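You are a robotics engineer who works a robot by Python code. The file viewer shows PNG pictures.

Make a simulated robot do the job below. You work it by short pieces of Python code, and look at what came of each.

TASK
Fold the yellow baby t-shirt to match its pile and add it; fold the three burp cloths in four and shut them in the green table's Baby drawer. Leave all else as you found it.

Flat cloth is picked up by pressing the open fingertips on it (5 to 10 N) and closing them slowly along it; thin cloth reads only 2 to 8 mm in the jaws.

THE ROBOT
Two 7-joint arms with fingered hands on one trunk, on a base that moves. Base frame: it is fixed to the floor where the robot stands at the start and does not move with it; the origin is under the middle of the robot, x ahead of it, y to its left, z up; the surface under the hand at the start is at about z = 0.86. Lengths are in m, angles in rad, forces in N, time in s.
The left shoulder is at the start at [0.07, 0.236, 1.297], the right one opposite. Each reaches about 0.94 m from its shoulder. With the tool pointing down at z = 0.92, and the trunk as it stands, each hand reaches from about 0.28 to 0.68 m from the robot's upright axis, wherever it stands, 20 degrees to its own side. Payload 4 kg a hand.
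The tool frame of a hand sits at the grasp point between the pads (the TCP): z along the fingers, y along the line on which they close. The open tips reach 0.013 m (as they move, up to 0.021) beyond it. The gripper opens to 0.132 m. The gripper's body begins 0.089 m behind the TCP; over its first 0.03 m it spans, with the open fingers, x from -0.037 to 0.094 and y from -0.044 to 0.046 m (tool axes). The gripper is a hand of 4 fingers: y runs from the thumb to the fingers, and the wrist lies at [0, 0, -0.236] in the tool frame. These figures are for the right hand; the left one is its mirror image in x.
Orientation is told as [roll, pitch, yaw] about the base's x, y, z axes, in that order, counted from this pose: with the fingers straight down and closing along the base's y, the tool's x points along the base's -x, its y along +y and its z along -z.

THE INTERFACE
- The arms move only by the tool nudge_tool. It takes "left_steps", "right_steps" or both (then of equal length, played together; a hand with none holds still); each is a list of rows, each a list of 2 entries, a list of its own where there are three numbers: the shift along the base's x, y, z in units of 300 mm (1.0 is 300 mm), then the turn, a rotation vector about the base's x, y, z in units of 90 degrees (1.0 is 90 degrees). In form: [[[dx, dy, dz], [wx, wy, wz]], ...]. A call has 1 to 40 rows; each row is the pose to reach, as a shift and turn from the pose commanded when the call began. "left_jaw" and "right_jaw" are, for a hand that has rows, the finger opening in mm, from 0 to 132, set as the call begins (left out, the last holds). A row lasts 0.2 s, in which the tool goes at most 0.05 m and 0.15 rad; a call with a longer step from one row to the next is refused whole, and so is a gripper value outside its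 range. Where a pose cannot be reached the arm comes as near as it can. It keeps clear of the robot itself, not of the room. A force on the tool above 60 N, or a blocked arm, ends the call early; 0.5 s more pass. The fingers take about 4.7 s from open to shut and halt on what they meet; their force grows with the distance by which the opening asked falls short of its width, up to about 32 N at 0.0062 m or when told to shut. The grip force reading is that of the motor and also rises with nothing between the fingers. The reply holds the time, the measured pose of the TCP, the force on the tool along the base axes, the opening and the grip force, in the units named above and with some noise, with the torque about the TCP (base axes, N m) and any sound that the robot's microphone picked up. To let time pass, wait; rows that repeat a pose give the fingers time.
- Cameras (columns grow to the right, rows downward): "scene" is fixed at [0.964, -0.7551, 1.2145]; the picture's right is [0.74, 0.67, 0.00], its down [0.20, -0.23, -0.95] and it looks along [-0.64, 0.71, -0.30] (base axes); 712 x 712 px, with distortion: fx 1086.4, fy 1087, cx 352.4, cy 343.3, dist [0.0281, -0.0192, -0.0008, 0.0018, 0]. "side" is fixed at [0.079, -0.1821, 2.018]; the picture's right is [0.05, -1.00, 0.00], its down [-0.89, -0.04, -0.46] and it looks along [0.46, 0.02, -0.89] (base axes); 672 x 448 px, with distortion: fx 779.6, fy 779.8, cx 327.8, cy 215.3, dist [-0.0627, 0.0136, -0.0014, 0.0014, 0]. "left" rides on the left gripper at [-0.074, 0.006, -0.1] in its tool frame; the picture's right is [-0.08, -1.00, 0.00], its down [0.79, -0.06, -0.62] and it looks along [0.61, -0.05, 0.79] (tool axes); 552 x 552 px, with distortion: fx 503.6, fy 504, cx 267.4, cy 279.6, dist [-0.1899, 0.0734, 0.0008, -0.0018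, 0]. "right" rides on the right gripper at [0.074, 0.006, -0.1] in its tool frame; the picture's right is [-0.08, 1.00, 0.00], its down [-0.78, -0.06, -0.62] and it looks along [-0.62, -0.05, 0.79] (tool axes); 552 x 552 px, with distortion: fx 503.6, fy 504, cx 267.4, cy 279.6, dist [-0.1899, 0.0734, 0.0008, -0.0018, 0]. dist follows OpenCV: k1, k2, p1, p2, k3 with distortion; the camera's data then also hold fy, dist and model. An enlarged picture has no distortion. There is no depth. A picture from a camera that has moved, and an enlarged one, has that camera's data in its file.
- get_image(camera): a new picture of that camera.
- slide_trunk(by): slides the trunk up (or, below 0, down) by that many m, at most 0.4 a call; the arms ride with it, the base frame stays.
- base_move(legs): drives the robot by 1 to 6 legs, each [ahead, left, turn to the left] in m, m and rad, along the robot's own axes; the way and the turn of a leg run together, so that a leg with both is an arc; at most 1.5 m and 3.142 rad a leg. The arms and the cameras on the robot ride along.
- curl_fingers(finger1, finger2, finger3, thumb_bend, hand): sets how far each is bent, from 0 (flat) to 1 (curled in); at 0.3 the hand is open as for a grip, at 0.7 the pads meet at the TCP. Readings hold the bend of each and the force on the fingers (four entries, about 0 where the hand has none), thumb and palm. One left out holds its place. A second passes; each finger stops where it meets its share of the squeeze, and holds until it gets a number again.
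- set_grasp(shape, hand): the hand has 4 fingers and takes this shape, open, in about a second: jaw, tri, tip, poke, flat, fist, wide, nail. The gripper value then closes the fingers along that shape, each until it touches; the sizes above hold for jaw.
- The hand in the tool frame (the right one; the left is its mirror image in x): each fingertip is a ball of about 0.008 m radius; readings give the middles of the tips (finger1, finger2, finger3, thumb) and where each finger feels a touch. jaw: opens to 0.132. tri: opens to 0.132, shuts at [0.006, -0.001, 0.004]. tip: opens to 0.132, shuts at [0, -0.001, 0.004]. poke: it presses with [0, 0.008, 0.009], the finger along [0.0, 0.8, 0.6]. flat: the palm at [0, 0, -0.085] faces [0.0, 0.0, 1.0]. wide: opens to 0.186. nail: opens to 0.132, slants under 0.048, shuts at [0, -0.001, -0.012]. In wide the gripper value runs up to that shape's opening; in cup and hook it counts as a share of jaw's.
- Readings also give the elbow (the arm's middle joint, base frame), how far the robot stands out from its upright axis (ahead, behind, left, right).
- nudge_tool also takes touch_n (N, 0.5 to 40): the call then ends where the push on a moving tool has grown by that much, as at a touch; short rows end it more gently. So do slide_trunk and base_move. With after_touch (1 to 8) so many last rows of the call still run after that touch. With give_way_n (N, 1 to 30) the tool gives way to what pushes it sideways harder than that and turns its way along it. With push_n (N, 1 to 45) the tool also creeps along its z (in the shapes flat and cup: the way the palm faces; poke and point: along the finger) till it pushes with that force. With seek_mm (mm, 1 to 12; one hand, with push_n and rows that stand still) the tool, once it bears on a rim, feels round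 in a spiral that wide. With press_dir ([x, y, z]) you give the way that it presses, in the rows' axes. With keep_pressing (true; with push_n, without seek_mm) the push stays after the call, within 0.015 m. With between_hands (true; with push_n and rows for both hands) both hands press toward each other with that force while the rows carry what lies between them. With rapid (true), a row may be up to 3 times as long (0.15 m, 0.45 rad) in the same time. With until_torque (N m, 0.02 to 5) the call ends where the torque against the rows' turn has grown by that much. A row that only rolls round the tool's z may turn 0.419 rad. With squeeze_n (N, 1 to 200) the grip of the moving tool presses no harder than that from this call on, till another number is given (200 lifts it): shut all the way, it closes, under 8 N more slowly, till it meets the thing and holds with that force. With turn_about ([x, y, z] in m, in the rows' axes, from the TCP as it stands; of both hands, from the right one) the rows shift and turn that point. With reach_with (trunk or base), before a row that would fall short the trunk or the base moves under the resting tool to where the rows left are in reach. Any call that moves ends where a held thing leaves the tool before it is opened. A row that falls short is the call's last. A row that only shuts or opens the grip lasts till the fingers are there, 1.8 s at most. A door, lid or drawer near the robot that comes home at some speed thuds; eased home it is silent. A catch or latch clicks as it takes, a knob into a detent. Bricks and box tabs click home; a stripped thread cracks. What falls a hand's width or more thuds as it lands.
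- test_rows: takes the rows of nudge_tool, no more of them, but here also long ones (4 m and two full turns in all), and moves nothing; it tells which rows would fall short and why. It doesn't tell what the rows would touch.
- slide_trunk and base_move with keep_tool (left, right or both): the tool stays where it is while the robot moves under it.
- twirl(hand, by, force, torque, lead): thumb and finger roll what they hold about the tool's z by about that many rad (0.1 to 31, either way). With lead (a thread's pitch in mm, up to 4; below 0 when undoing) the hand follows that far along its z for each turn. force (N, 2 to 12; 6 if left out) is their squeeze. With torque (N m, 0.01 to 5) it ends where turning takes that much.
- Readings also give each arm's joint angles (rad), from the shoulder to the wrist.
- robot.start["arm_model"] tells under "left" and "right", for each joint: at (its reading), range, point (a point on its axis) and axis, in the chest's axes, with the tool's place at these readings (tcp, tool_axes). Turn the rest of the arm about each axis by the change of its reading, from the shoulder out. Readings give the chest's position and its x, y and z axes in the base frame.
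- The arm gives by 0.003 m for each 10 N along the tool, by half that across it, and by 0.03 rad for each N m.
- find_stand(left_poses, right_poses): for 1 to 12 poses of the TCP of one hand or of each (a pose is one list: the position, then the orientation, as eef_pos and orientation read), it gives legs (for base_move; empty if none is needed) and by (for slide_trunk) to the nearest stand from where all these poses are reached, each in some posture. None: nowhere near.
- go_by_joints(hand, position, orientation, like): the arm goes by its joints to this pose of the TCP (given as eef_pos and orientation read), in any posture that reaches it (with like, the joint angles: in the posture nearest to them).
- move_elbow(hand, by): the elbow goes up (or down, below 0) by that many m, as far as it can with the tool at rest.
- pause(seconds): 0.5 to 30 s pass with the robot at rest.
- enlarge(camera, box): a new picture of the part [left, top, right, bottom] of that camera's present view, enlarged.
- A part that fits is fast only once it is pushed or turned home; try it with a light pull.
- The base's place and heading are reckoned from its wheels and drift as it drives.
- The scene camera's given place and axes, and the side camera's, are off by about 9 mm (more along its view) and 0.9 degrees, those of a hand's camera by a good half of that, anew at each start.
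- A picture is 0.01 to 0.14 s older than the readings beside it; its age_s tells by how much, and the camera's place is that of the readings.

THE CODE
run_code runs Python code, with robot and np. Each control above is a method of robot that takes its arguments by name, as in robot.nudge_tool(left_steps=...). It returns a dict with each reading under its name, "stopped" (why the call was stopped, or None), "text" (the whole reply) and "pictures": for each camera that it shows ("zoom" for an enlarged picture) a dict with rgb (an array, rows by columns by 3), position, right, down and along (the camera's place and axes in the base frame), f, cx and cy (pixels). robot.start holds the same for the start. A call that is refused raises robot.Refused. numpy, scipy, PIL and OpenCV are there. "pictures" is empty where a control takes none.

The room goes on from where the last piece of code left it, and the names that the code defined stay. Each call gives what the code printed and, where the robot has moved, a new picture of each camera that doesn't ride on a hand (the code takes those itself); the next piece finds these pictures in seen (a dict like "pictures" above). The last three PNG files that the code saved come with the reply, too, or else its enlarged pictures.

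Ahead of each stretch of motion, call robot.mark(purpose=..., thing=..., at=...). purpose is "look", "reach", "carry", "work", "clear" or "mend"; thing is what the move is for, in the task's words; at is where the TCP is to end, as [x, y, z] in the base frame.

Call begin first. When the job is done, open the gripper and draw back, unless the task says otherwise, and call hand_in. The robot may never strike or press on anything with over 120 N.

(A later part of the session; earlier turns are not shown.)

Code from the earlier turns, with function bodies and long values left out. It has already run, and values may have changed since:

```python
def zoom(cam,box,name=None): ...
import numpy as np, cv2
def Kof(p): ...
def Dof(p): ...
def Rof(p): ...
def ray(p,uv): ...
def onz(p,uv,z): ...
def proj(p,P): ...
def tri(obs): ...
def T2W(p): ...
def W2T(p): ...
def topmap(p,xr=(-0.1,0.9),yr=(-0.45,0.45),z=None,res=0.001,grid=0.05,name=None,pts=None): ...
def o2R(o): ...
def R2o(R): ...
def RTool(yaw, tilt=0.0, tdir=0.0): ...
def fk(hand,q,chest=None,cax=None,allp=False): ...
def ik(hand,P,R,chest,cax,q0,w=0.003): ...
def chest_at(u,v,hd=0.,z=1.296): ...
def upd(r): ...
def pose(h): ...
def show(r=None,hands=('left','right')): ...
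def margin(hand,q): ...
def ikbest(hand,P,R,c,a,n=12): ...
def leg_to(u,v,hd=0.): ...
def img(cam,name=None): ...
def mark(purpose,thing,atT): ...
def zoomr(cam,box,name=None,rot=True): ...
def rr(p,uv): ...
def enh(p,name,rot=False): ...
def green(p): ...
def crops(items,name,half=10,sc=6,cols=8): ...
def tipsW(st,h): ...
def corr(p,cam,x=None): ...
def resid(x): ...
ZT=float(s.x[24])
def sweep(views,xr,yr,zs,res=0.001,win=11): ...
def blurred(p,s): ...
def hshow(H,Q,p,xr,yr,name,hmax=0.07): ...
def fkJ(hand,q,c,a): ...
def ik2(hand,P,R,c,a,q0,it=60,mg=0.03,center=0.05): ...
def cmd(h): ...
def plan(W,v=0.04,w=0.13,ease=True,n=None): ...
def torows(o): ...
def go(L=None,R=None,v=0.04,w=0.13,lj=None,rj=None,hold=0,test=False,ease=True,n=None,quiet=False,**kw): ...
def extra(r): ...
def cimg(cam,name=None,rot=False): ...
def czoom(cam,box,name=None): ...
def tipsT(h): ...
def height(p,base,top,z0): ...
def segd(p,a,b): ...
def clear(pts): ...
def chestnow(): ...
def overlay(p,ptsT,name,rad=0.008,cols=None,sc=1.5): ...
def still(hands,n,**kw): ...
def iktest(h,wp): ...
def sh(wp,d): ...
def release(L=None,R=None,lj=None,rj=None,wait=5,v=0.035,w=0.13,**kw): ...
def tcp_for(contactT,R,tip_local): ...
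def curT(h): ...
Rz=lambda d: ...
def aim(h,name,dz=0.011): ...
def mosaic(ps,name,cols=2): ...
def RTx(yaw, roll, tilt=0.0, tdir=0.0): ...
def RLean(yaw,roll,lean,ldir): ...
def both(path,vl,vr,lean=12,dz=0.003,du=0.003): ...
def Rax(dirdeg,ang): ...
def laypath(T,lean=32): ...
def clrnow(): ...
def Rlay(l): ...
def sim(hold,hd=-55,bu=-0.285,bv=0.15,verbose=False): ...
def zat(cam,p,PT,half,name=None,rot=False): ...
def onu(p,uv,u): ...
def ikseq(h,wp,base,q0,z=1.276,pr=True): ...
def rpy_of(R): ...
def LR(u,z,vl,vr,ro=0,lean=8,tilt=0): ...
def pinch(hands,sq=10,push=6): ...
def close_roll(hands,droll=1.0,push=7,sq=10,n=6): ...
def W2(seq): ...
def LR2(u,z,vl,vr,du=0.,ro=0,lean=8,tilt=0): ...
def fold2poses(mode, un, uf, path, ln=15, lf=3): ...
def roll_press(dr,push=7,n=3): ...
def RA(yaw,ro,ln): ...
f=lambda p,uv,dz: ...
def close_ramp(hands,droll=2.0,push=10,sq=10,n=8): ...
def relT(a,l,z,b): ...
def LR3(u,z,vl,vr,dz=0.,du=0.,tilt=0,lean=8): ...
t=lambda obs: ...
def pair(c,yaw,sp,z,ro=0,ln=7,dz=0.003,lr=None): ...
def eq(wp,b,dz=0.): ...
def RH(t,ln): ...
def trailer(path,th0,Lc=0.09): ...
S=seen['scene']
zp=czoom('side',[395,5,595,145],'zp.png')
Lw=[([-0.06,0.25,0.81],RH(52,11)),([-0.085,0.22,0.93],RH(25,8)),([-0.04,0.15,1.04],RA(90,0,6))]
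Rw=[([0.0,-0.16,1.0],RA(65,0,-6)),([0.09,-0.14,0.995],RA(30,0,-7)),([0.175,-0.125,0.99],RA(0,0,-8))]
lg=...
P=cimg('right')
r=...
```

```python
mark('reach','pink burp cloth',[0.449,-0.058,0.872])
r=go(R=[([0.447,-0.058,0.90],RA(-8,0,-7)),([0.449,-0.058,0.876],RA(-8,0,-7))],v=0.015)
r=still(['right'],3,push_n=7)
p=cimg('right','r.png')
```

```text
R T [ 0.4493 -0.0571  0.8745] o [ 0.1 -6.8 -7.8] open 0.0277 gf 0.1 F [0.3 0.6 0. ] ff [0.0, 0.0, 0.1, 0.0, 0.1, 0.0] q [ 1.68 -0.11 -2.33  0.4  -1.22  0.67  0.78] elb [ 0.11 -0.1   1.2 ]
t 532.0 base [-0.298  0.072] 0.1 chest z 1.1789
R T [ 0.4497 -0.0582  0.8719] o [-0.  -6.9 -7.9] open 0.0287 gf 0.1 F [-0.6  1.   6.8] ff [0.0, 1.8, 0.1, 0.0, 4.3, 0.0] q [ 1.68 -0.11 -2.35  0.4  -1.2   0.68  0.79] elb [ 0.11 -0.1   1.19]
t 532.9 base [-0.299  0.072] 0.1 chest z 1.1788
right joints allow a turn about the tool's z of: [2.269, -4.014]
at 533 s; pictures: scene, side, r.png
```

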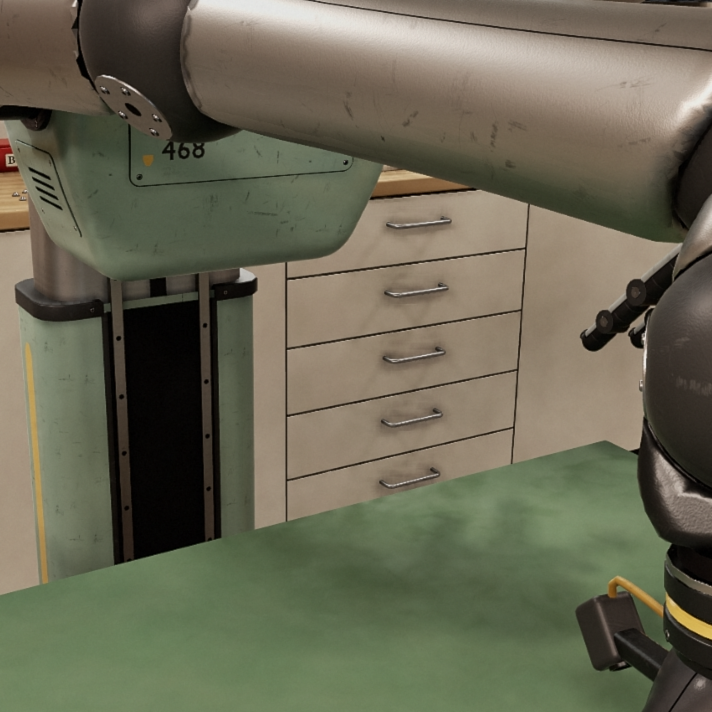

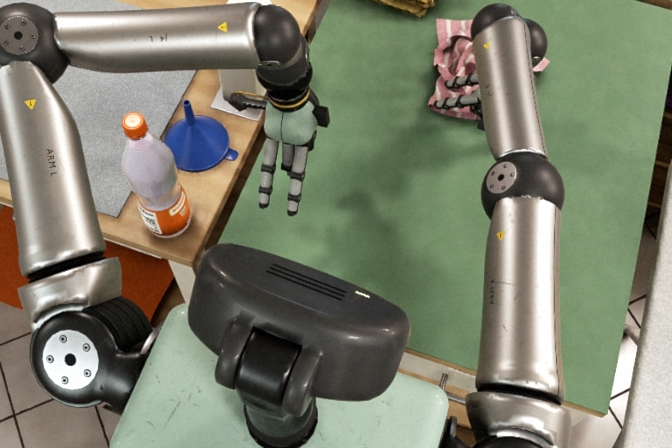

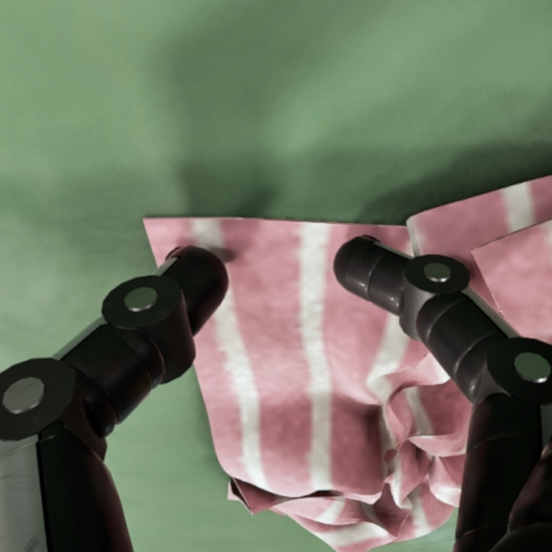

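```python
mark('work','pink burp cloth',[0.22,-0.14,0.872])
zc_=curT('right')[2]; print(zc_)
wp=[([0.40,-0.074,zc_],RA(-8,0,-4)),([0.22,-0.14,zc_],RA(-8,0,-3))]
r=go(R=wp,v=0.02,push_n=6); print(r['stopped'])
p=cimg('right','r.png')
```

```text
0.8698615967742631
R T [ 0.2195 -0.1403  0.8719] o [-0.1 -3.8 -8. ] open 0.03 gf 0.1 F [2.3 1.3 7.9] ff [0.0, 0.2, 0.0, 0.0, 1.4, 0.0] q [ 1.74  0.74 -1.78  1.89 -1.42  0.03  1.29] elb [ 0.05 -0.38  1.22]
t 536.2 base [-0.299  0.072] 0.1 chest z 1.1787
None
at 536 s; pictures: scene, side, r.png
```

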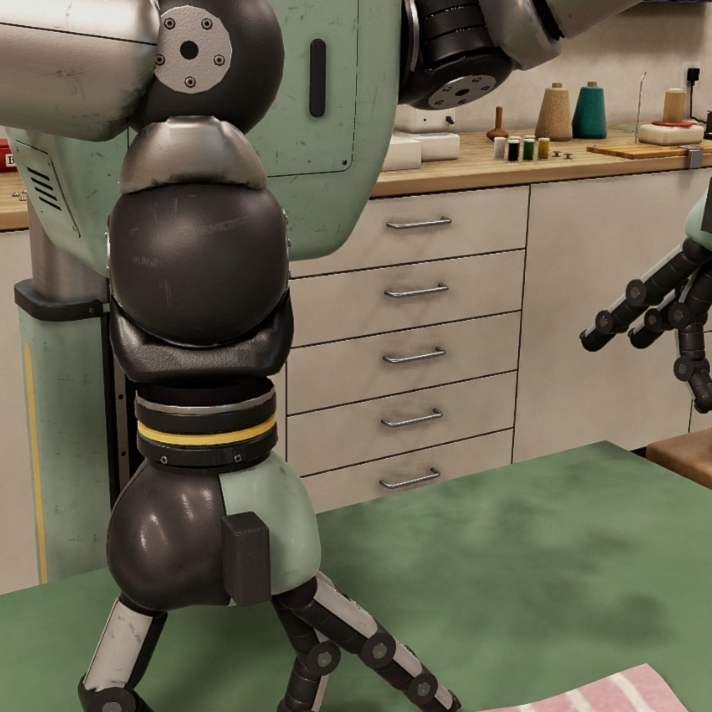

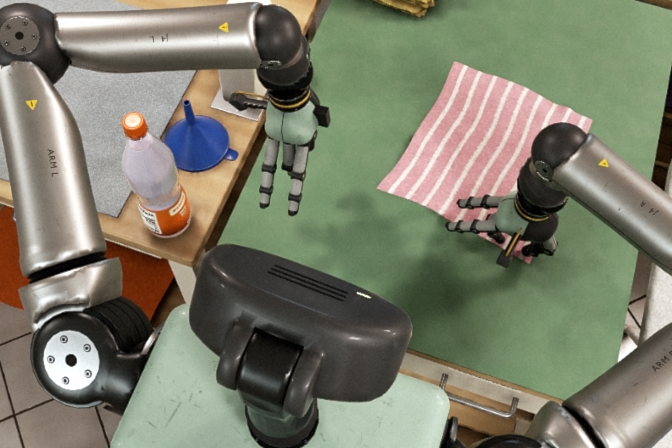

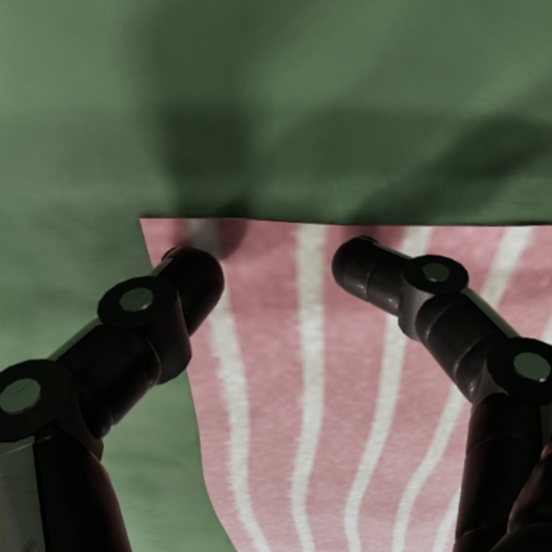

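```python
zp=czoom('side',[345,45,675,275],'zp.png')
tm=topmap(zp,xr=(0.15,0.62),yr=(-0.28,0.19),z=ZT+0.001,res=0.0006,name='tm.png')
S=seen['side']
for nm,uv in [('NL',(378,188)),('FL',(455,62)),('FR',(592,121)),('NR',(530,264))]: print(nm,f(S,uv,0.001))
P=cimg('right'); print('NR hand',f(P,(139,218),0.001), 'scene NL', f(seen['scene'],(646,663),0.001))
```

```text
Traceback (most recent call last):
  File "code219", line 1, in <module>
    zp=czoom('side',[345,45,675,275],'zp.png')
  File "code2", line 3, in zoom
    r=robot.enlarge(camera=cam,box=box)
Refused: 675 is not a number from 0 to 672
at 536 s; pictures: none, as the robot has not moved
```

```python
zp=czoom('side',[325,45,655,275],'zp.png')
tm=topmap(zp,xr=(0.15,0.62),yr=(-0.28,0.19),z=ZT+0.001,res=0.0006,name='tm.png')
S=seen['side']
for nm,uv in [('NL',(378,188)),('FL',(455,62)),('FR',(592,121)),('NR',(530,264))]: print(nm,f(S,uv,0.001))
P=cimg('right'); print('NR hand',f(P,(139,218),0.001), 'scene NL', f(seen['scene'],(646,663),0.001))
```

```text
NL [0.253 0.112]
FL [0.559 0.059]
FR [ 0.514 -0.209]
NR [ 0.201 -0.165]
NR hand [ 0.205 -0.173] scene NL [0.258 0.095]
at 536 s; pictures: zp.png, tm.png
```

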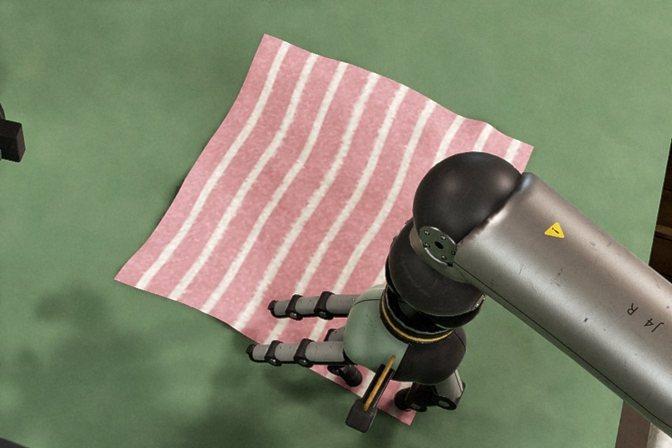

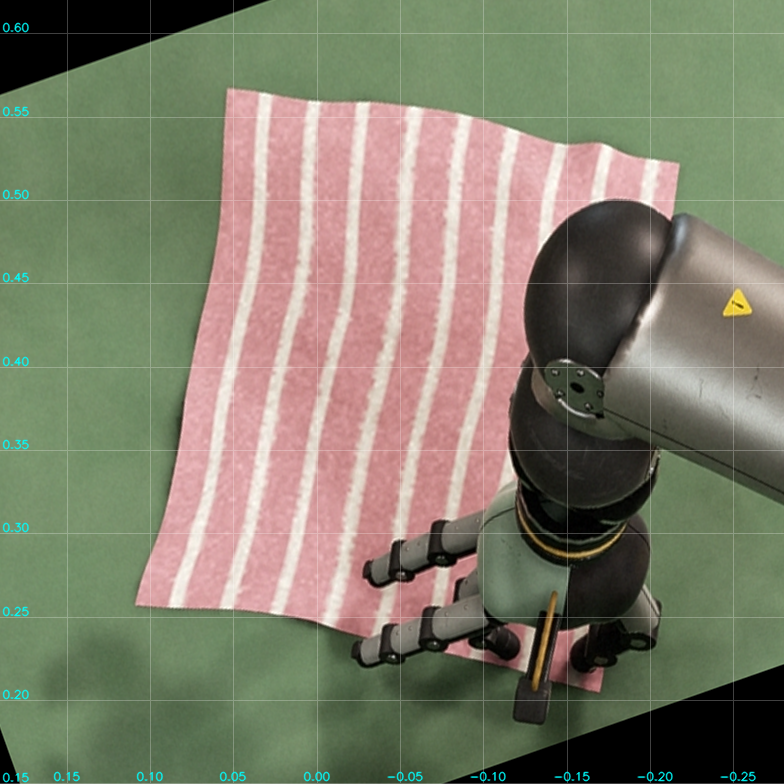

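```python
mark('work','pink burp cloth',[0.14,-0.145,0.872])
zc_=curT('right')[2]
r=go(R=[([0.14,-0.145,zc_],RA(-9,0,-3))],v=0.02,push_n=6); print(r['stopped'])
zp=czoom('side',[315,75,645,305],'zp.png')
tm=topmap(zp,xr=(0.08,0.55),yr=(-0.29,0.18),z=ZT+0.001,res=0.0006,name='tm.png')
P=cimg('right','r.png')
```

```text
R T [ 0.1395 -0.1453  0.8727] o [ 0.  -2.6 -9. ] open 0.0277 gf 0.1 F [2.3 1.1 8.8] ff [0.1, 0.0, 0.0, 0.1, 0.5, 0.0] q [ 1.74  0.85 -1.74  2.18 -1.46  0.01  1.49] elb [ 0.02 -0.41  1.22]
t 537.9 base [-0.298  0.072] 0.1 chest z 1.1787
None
at 538 s; pictures: scene, side, zp.png, tm.png, r.png
```

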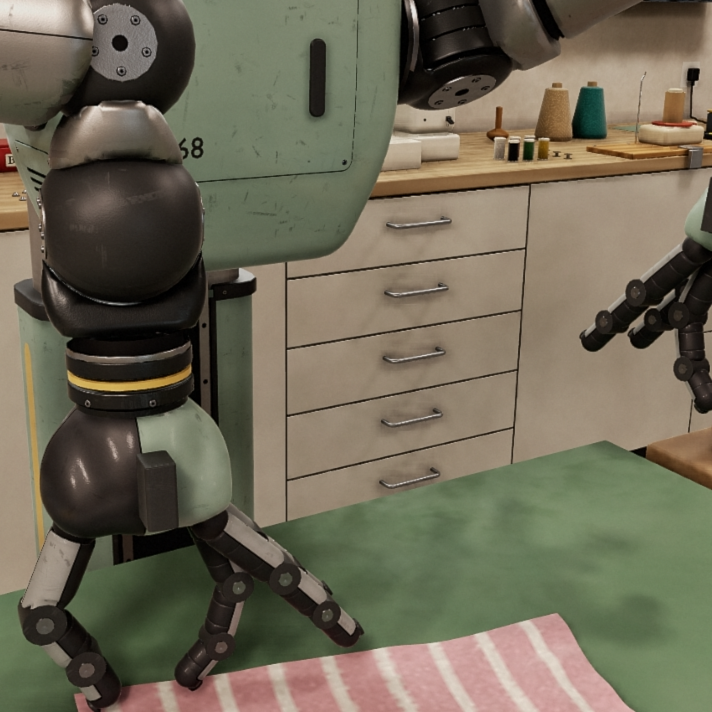

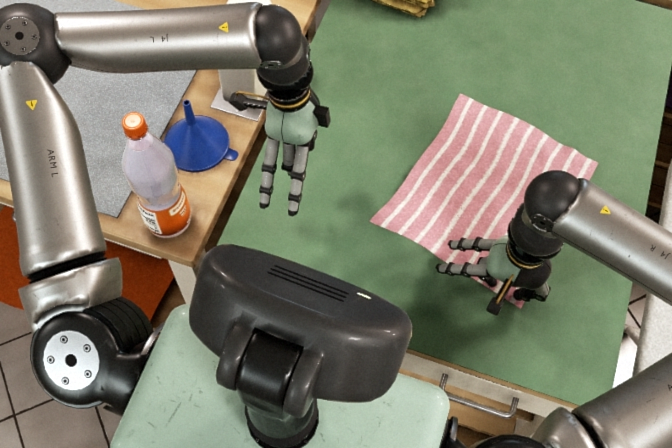

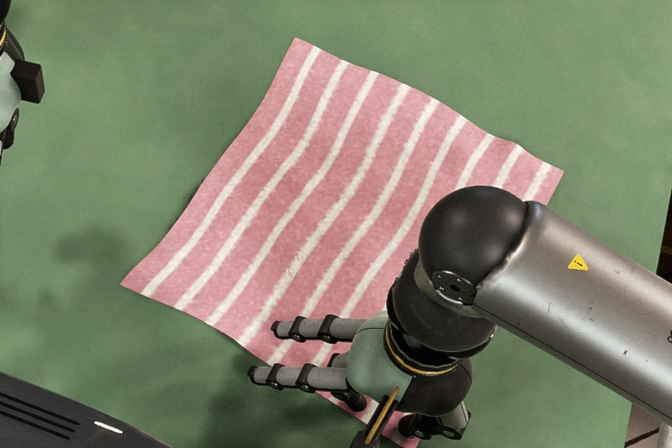

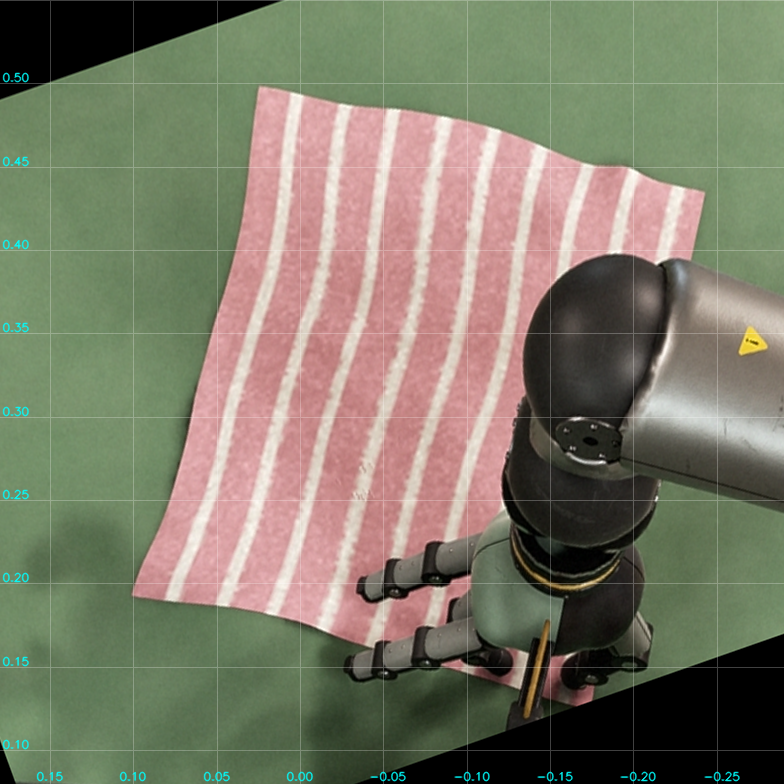

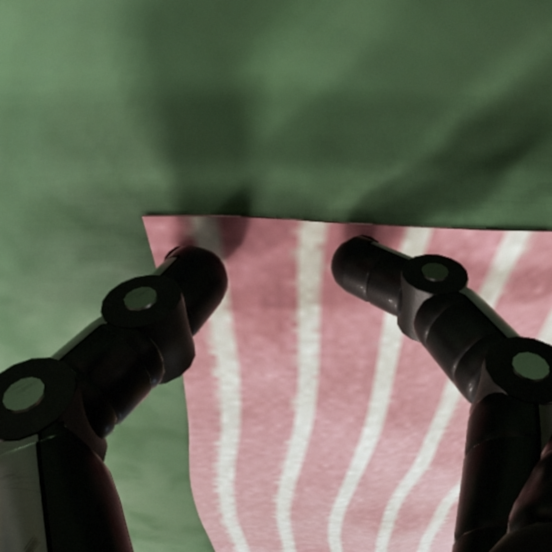

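```python
mark('reach','pink burp cloth',[0.282,-0.196,0.905])
YW=76.5
Lw=[([0.22,0.2,0.975],RA(88,0,6)),([0.29,0.11,0.95],RA(82,0,6)),([0.338,0.038,0.905],RA(YW,0,6))]
Rw=[([0.142,-0.146,0.905],RA(-6,0,-3)),([0.21,-0.17,0.925],RA(38,0,-5)),([0.282,-0.196,0.902],RA(YW,0,-6))]
r=go(L=Lw,R=Rw,test=True); print(r['text'][:60])
if 'every row' in r['text'][:60]:
    r=go(L=Lw,R=Rw,lj=30,rj=31); print(r['stopped'])
    pl=aim('left','l.png',dz=0.008); pr=aim('right','r.png',dz=0.008)
    zp=czoom('side',[315,75,645,305],'zp.png')
```

```text
14 rows: every row is in reach
left fingertips at the last pose, as now bent (base frame): [[0.718, -0.257, 0.914], [0.776, -0.32, 0.9], [0.695, -0.297, 0.919], [0.814, -0.342, 0.901]]
right fingertips at the last pose, as now bent (base frame): [[0.574, -0.507, 0.911], [0.657, -0.526, 0.896], [0.598, -0.468, 0.916], [0.695, -0.549, 0.897]]
every row is in reach
left fingertips at the last pose, as n
L T [0.338  0.0393 0.9041] o [ 0.2  6.1 76.3] open 0.03 gf 0.0 F [0.2 0.3 0. ] ff [0.0, 0.1, 0.1, 0.1, 0.0, 0.1] q [ 1.88 -0.1  -2.15  0.96 -1.13  0.66 -0.68] elb [0.1  0.25 1.27]
R T [ 0.2835 -0.1945  0.9017] o [ 0.2 -5.6 76.3] open 0.032 gf 0.1 F [-0.2  0.5 -0.1] ff [0.0, 0.1, 0.0, 0.0, 0.0, 0.1] q [ 1.98  0.72 -2.11  1.61 -1.21  0.34 -0.46] elb [ 0.03 -0.37  1.28]
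t 541.9 base [-0.298  0.072] 0.1 chest z 1.1794
None
at 542 s; pictures: scene, side, l.png, r.png, zp.png
```

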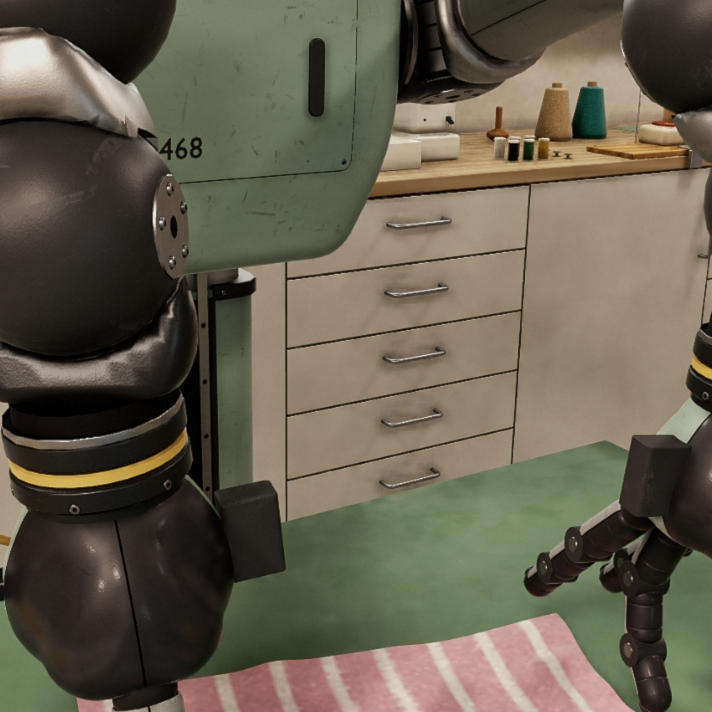

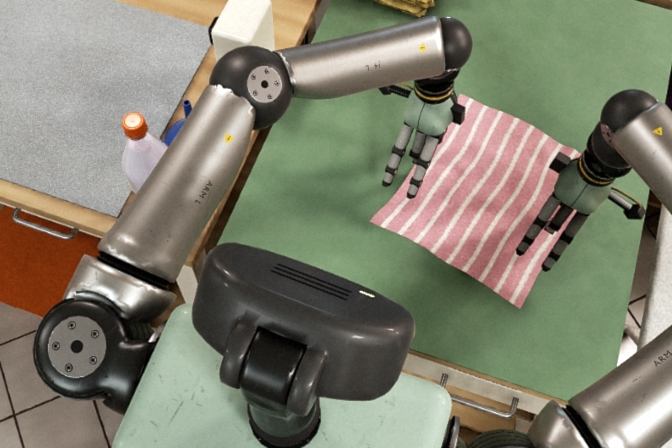

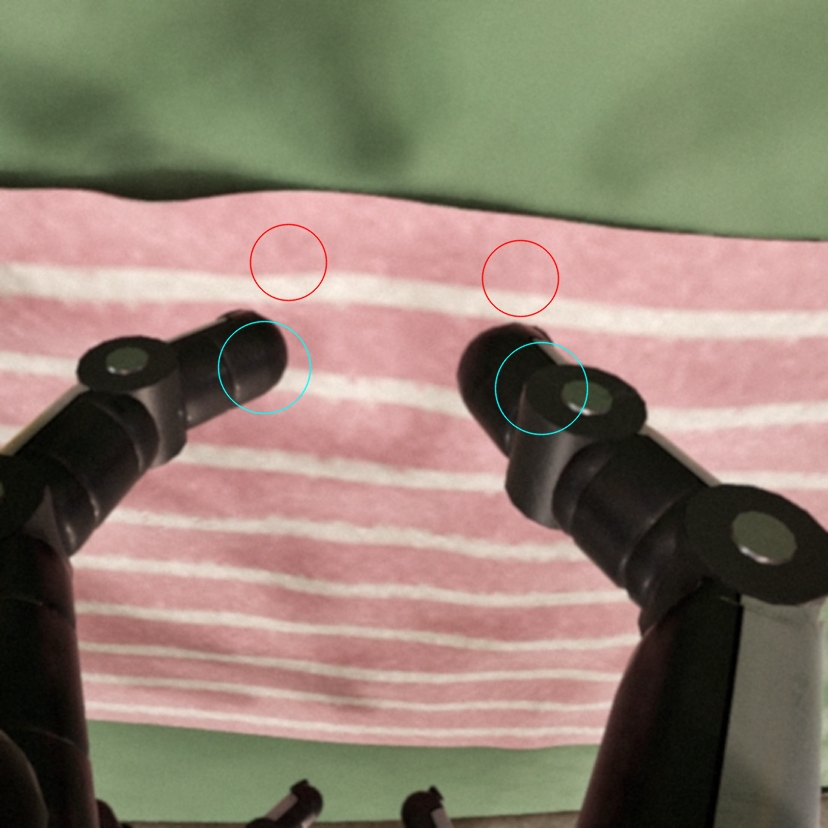

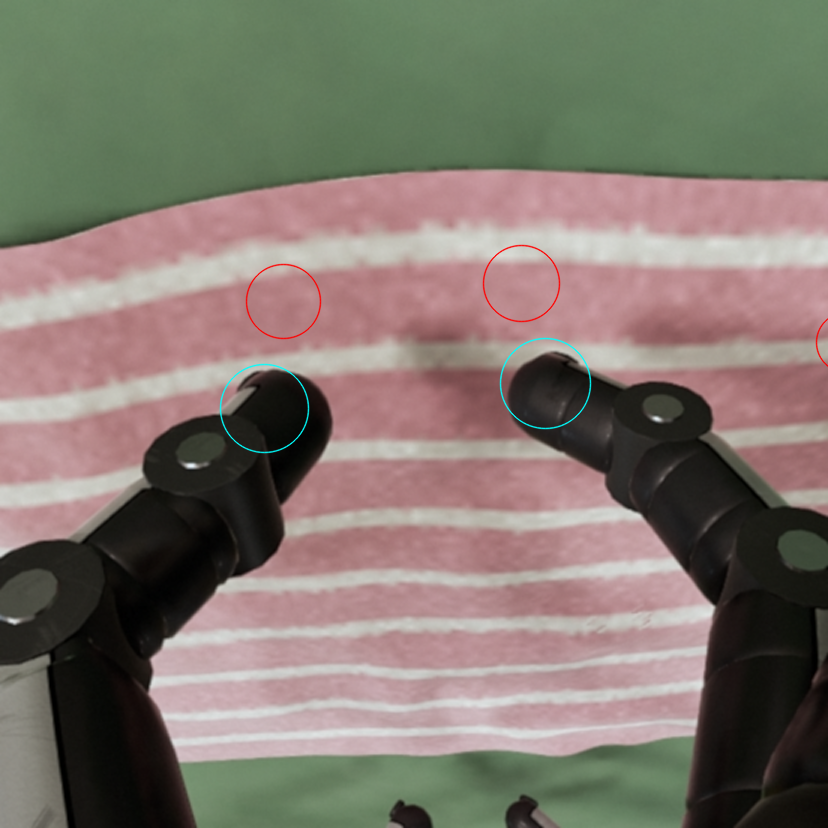

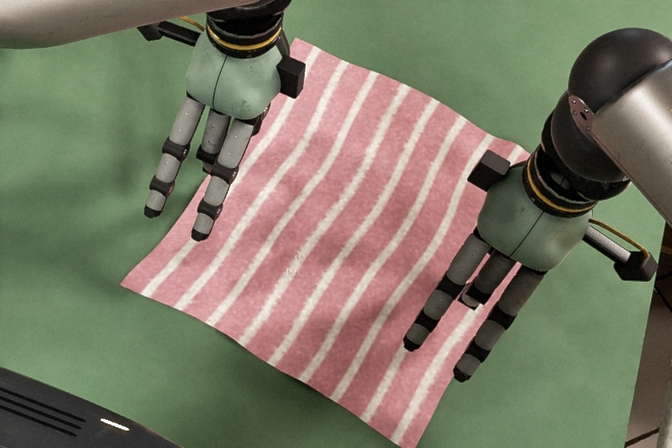

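```python
for h,uvs in (('left',[(153,209),(199,233)]),('right',[(461,373),(412,343)])):
    tp=tipsT(h); print(h,np.round(tp,3).tolist())
    for i,uv in zip((0,2),uvs): print('  seen',f(zp,uv,tp[i][2]-ZT),'told',np.round(tp[i][:2],3))
print(f(zp,(121,285),0.001),f(zp,(295,38),0.001),f(seen['side'],(520,308),0.001))
zq=czoom('side',[460,240,580,320],'zq.png')
print(f(pl,(400/1.5,198/1.5),0.002),f(pr,(400/1.5,172/1.5),0.002))
```

```text
left [[0.244, 0.088, 0.914], [0.316, 0.044, 0.898], [0.233, 0.042, 0.92], [0.362, 0.033, 0.899]]
  seen [0.242 0.09 ] told [0.244 0.088]
  seen [0.23  0.046] told [0.233 0.042]
right [[0.178, -0.193, 0.912], [0.26, -0.188, 0.897], [0.19, -0.149, 0.917], [0.309, -0.2, 0.898]]
  seen [ 0.18  -0.188] told [ 0.178 -0.193]
  seen [ 0.191 -0.145] told [ 0.19  -0.149]
[0.192 0.099] [0.497 0.024] [ 0.121 -0.167]
[0.34  0.051] [ 0.277 -0.217]
at 542 s; pictures: zq.png
```

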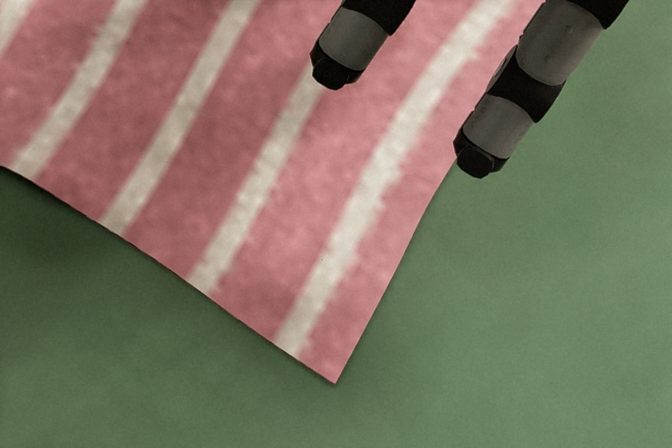

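```python
mark('work','pink burp cloth',[0.279,-0.2075,0.872])
r=go(L=[([0.3385,0.029,0.879],RA(YW,0,5))],R=[([0.279,-0.2075,0.876],RA(YW,0,-5))],v=0.012)
r=still(['left','right'],4,push_n=10)
a=cimg('left','l0.png'); b=cimg('right','r0.png')
r=close_ramp(['left','right'],droll=1.0)
a2=cimg('left'); b2=cimg('right')
from PIL import Image
Image.fromarray(np.vstack([np.hstack([a['rgb'],b['rgb']]),np.hstack([a2['rgb'],b2['rgb']])])).save('m.png')
```

```text
L T [0.339  0.0282 0.88  ] o [-0.5  4.9 76.7] open 0.03 gf 0.1 F [-0.3  0.2 -0.1] ff [0.1, 0.0, 0.0, 0.0, 0.1, 0.0] q [ 1.83 -0.14 -2.16  0.93 -1.11  0.62 -0.66] elb [0.1  0.23 1.25]
R T [ 0.2787 -0.2075  0.8756] o [-0.1 -5.5 76.8] open 0.032 gf 0.1 F [-0.1  0.5  0. ] ff [0.0, 0.0, 0.0, 0.0, 0.1, 0.0] q [ 1.95  0.75 -2.13  1.62 -1.17  0.3  -0.48] elb [ 0.03 -0.38  1.26]
t 543.2 base [-0.298  0.072] 0.1 chest z 1.1794
L T [0.3384 0.028  0.8757] o [-0.5  4.9 76.7] open 0.0314 gf 0.1 F [-1.3  1.3 13.1] ff [0.0, 0.1, 0.0, 0.0, 4.2, 0.1] q [ 1.82 -0.15 -2.17  0.91 -1.11  0.62 -0.66] elb [0.1  0.23 1.25]
R T [ 0.2801 -0.2062  0.8688] o [-0.3 -5.3 76.7] open 0.0215 gf 4.5 F [ 2.1 -0.4  7.1] ff [0.0, 0.0, 0.0, 0.0, 5.3, 0.0] q [ 1.93  0.74 -2.13  1.6  -1.16  0.29 -0.48] elb [ 0.03 -0.38  1.26]
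t 544.6 base [-0.298  0.072] 0.1 chest z 1.1794
left joints allow a turn about the tool's z of: [2.793, -4.014]
right joints allow a turn about the tool's z of: [3.491, -2.618]
L T [0.3413 0.0272 0.8777] o [-0.2  4.8 76.8] open 0.0 gf 9.7 F [ 4.6 -0.5 12.5] ff [0.1, 0.0, 0.0, 0.1, 11.5, 0.0] q [ 1.82 -0.17 -2.18  0.88 -1.11  0.65 -0.67] elb [0.1  0.22 1.25]
R T [ 0.2807 -0.2063  0.8701] o [ 0.2 -5.2 76.7] open 0.0109 gf 10.0 F [ 3.  -0.9 10.4] ff [0.3, 0.1, 0.0, 0.1, 8.7, 0.0] q [ 1.93  0.74 -2.13  1.6  -1.17  0.3  -0.49] elb [ 0.04 -0.38  1.26]
t 547.1 base [-0.299  0.072] 0.1 chest z 1.1795
at 547 s; pictures: scene, side, l0.png, r0.png, m.png
```

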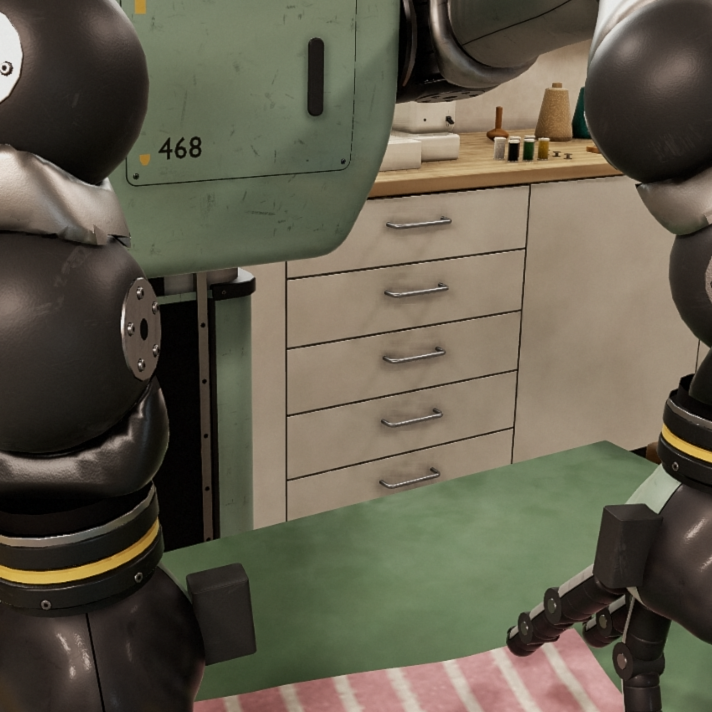

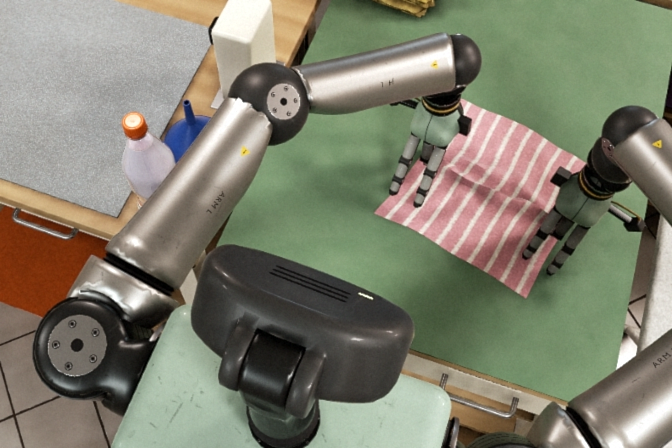

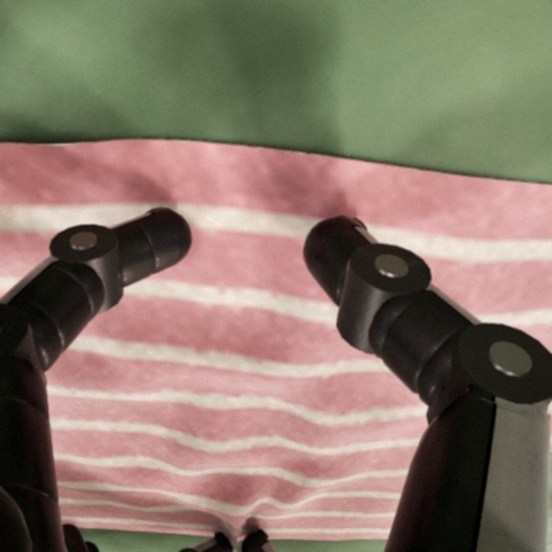

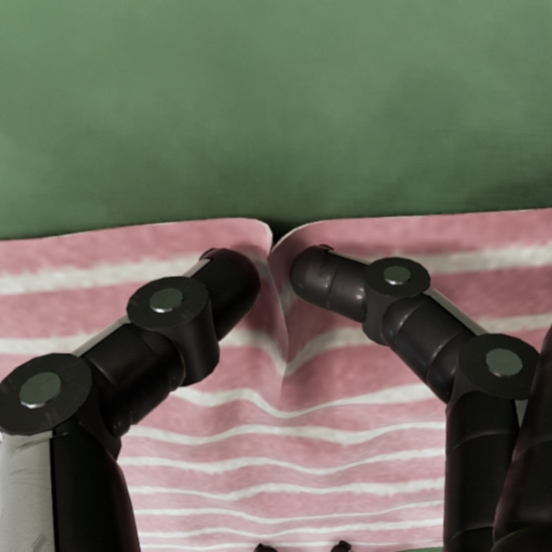

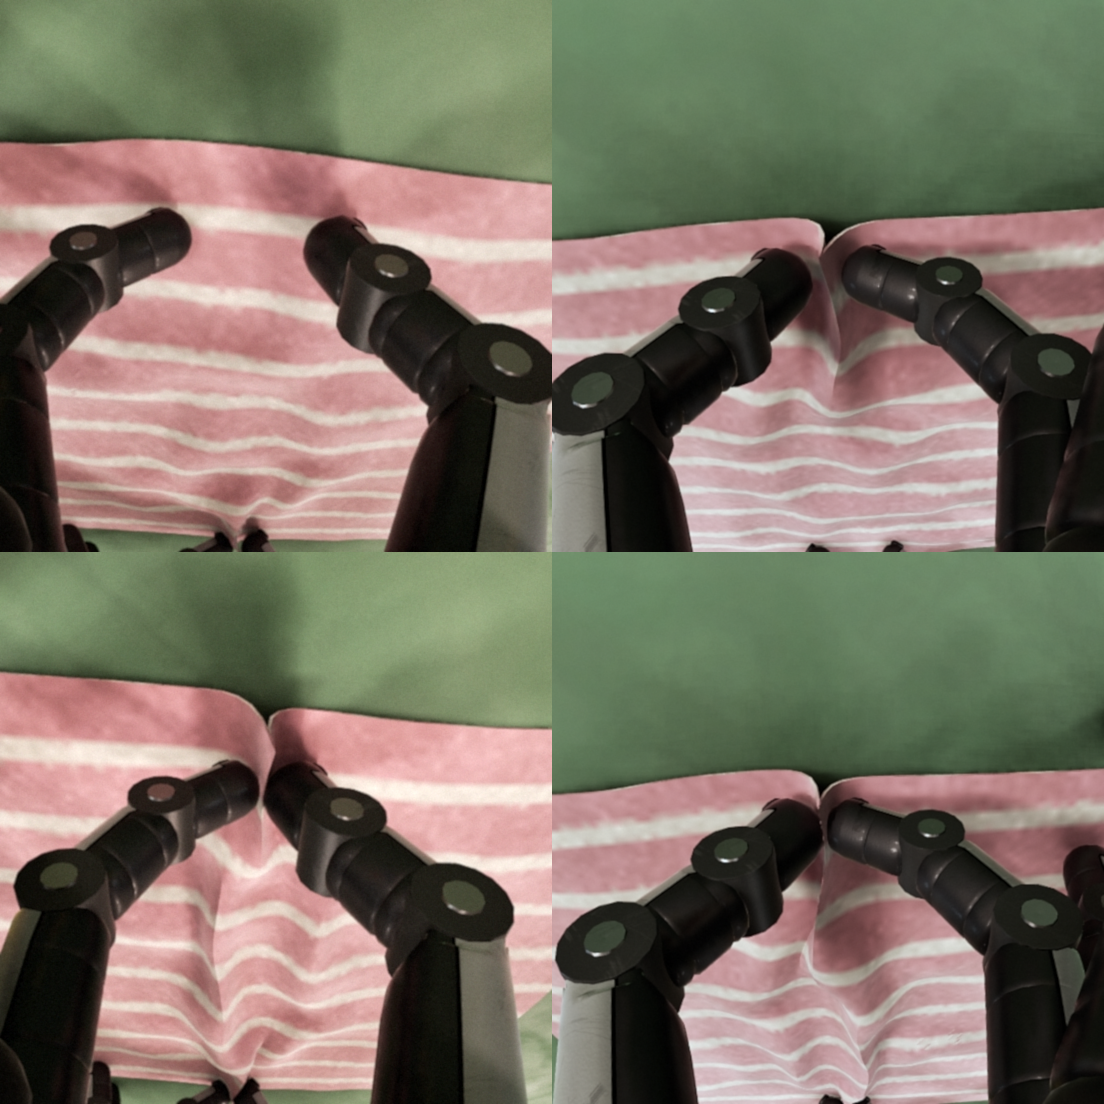

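```python
r=go(L=[([0.339,0.029,0.917],RA(YW,0,5))],R=[([0.279,-0.2075,0.913],RA(YW,0,-5))],v=0.015)
a2=cimg('left'); b2=cimg('right')
Image.fromarray(np.hstack([a2['rgb'],b2['rgb']])).save('m.png')
```

```text
L T [0.3371 0.0293 0.915 ] o [ 0.8  5.2 76.3] open 0.0 gf 9.9 F [0.1 0.  0.1] ff [0.0, 0.1, 0.0, 0.1, 0.1, 0.0] q [ 1.89 -0.16 -2.17  0.9  -1.16  0.72 -0.7 ] elb [0.1  0.23 1.27]
R T [ 0.277  -0.2078  0.9113] o [ 0.8 -5.2 76.6] open 0.0076 gf 10.4 F [ 0.   0.5 -0.2] ff [0.0, 0.0, 0.0, 0.0, 0.0, 0.0] q [ 2.    0.75 -2.1   1.61 -1.25  0.35 -0.49] elb [ 0.03 -0.38  1.28]
t 548.9 base [-0.299  0.072] 0.1 chest z 1.1795
at 549 s; pictures: scene, side, m.png
```

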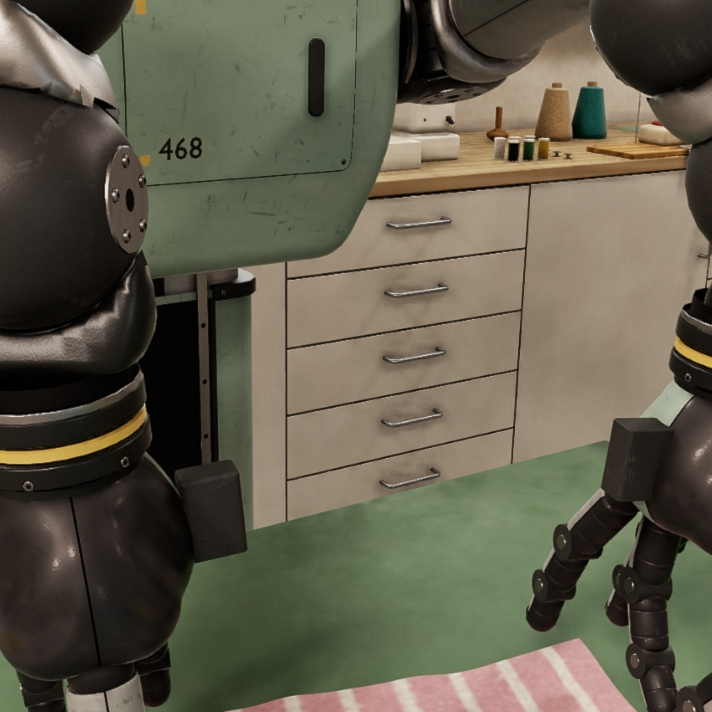

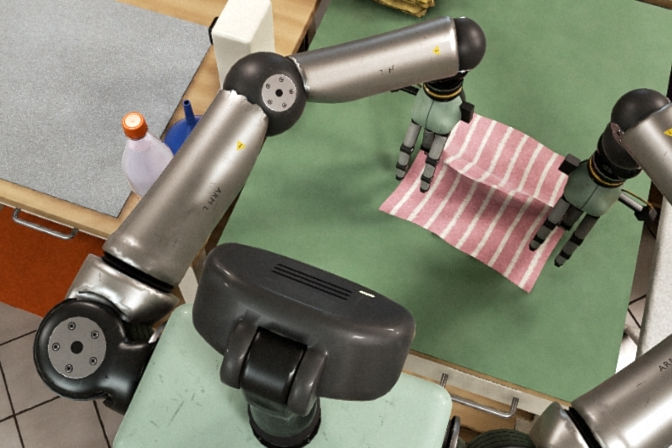

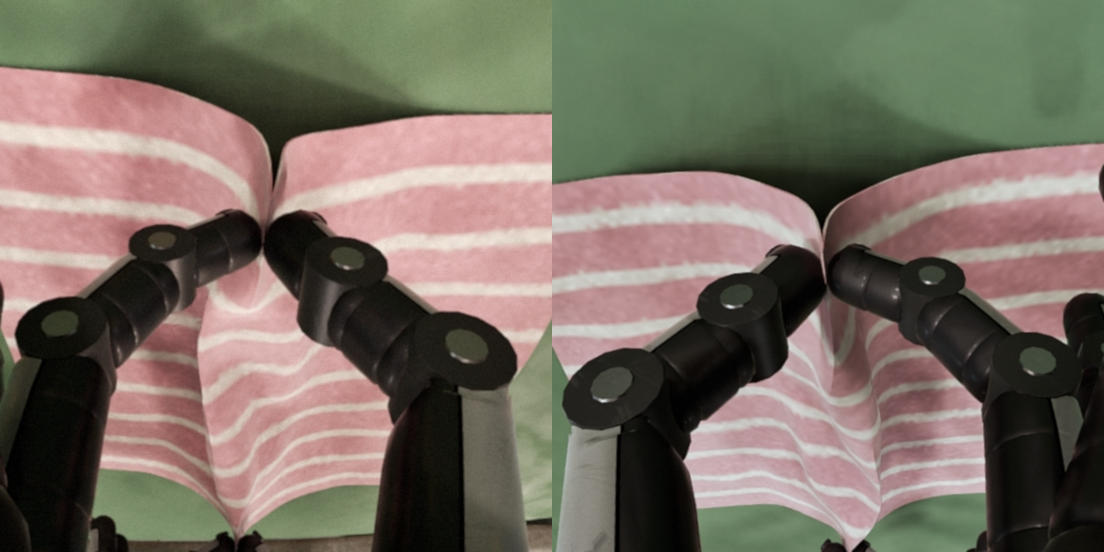

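```python
SP=0.2445
seq=[pair((0.309,-0.089),YW,SP,0.98,0,5,0.004),pair((0.312,-0.082),78,SP,1.03,0,5,0.004),pair((0.33,-0.04),85,SP,1.048,0,5,0.004),pair((0.35,0.0),90,SP,1.05,0,5,0.004)]
Lw,Rw=W2(seq)
r=go(L=Lw,R=Rw,test=True); print(r['text'][:200].split('\n')[0])
if 'every row' in r['text'][:60]:
    r=go(L=Lw,R=Rw,v=0.022); print(r['stopped'])
    a2=cimg('left'); b2=cimg('right')
    Image.fromarray(np.hstack([a2['rgb'],b2['rgb']])).save('m.png')
    zp=czoom('side',[345,45,585,205],'zp.png')
```

```text
8 rows: every row is in reach
left fingertips at the last pose, as now bent (base frame): [[0.762, -0.209, 1.047], [0.826, -0.253, 1.046], [0.749, -0.253, 1.05], [0.842, -0.257, 1.047]]
right fingertips at the last pose, as now bent (base frame): [[0.679, -0.487, 1.042], [0.754, -0.486, 1.045], [0.693, -0.443, 1.046], [0.77, -0.491, 1.045]]
every row is in reach
L T [0.3495 0.1227 1.0514] o [ 0.2  4.9 89.8] open 0.0 gf 10.5 F [ 0.1 -0.1 -0.6] ff [0.0, 0.1, 0.0, 0.0, 0.1, 0.0] q [ 2.14  0.01 -2.22  0.99 -1.3   0.87 -0.64] elb [0.07 0.28 1.35]
R T [ 0.3507 -0.1214  1.0478] o [-0.1 -5.  89.7] open 0.0059 gf 10.4 F [-0.1  0.3 -0.1] ff [0.1, 0.0, 0.0, 0.0, 0.0, 0.0] q [ 2.18  0.3  -2.26  1.14 -1.32  0.78 -0.8 ] elb [ 0.06 -0.24  1.36]
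t 555.6 base [-0.299  0.072] 0.1 chest z 1.1799
None
at 556 s; pictures: scene, side, m.png, zp.png
```

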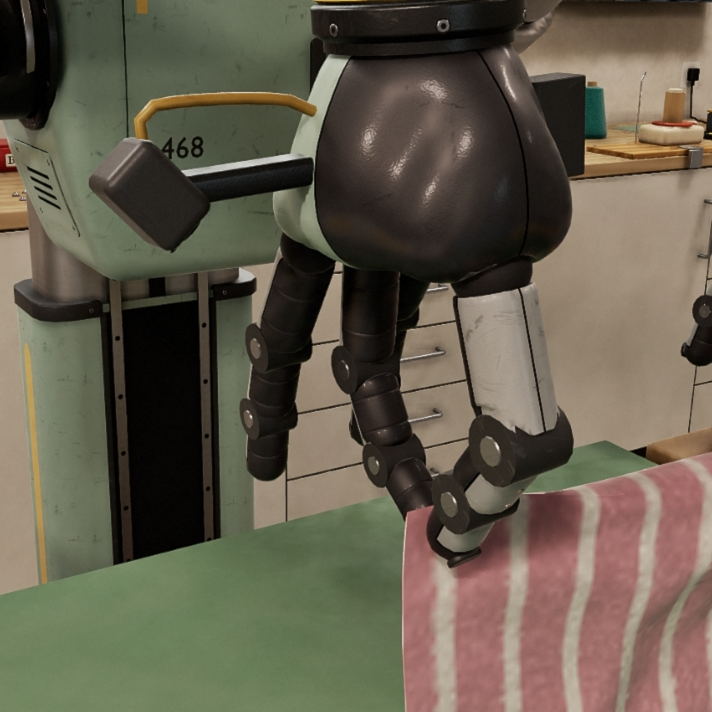

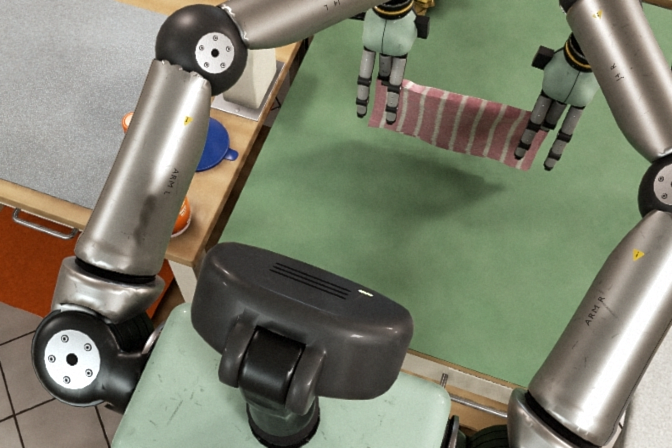

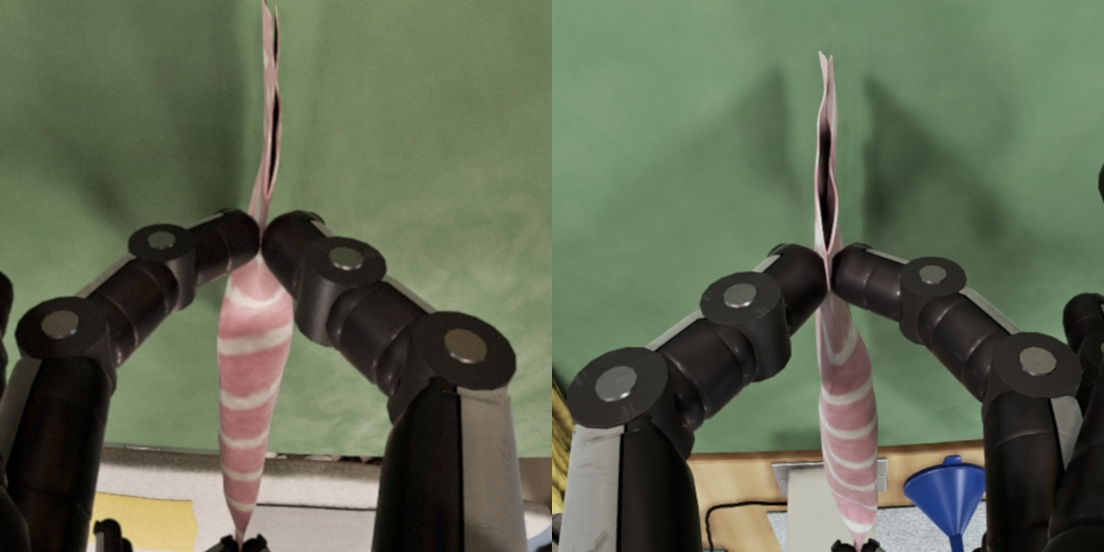

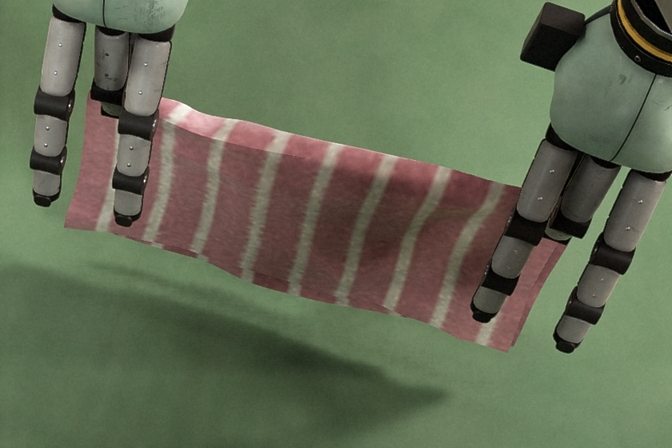

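```python
print(onu(zp,(65,227),0.35),onu(zp,(510,351),0.35),onu(zp,(295,297),0.35))
prof=[(0.338,1.026),(0.305,1.012),(0.25,0.995),(0.20,0.968),(0.15,0.928),(0.115,0.895),(0.10,0.885)]
seq=[pair((u_,0.0),90,SP,z_,0,5,0.004) for u_,z_ in prof]
Lw,Rw=W2(seq)
r=go(L=Lw,R=Rw,test=True); print(r['text'][:200].split('\n')[0])
if 'every row' in r['text'][:60]:
    r=go(L=Lw,R=Rw,v=0.02); print(r['stopped'])
    a2=cimg('left'); b2=cimg('right')
    Image.fromarray(np.hstack([a2['rgb'],b2['rgb']])).save('m.png')
    zp=czoom('side',[315,165,585,345],'zp.png')
```

```text
[0.35       0.15514571 0.89584494] [ 0.35       -0.12544123  0.9012032 ] [0.35       0.00672115 0.89239261]
10 rows: every row is in reach
left fingertips at the last pose, as now bent (base frame): [[0.523, -0.138, 0.882], [0.587, -0.181, 0.881], [0.51, -0.182, 0.885], [0.603, -0.186, 0.883]]
right fingertips at the last pose, as now bent (base frame): [[0.439, -0.416, 0.877], [0.514, -0.415, 0.88], [0.452, -0.372, 0.881], [0.53, -0.419, 0.881]]
every row is in reach
L T [0.0997 0.1228 0.8872] o [-0.2  5.  90.2] open 0.0 gf 9.9 F [0.5 0.1 0. ] ff [0.0, 0.0, 0.0, 0.1, 0.0, 0.0] q [ 1.94  0.42 -1.91  2.19 -1.14  0.15  0.18] elb [0.08 0.42 1.29]
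R T [ 0.0992 -0.1232  0.8834] o [ 0.3 -4.9 90. ] open 0.0059 gf 9.9 F [ 0.1  0.7 -0.1] ff [0.1, 0.1, 0.0, 0.0, 0.0, 0.1] q [ 2.07  0.82 -2.12  2.32 -1.14  0.15 -0.13] elb [ 0.   -0.4   1.29]
t 560.6 base [-0.298  0.072] 0.1 chest z 1.1797
None
at 561 s; pictures: scene, side, m.png, zp.png
```

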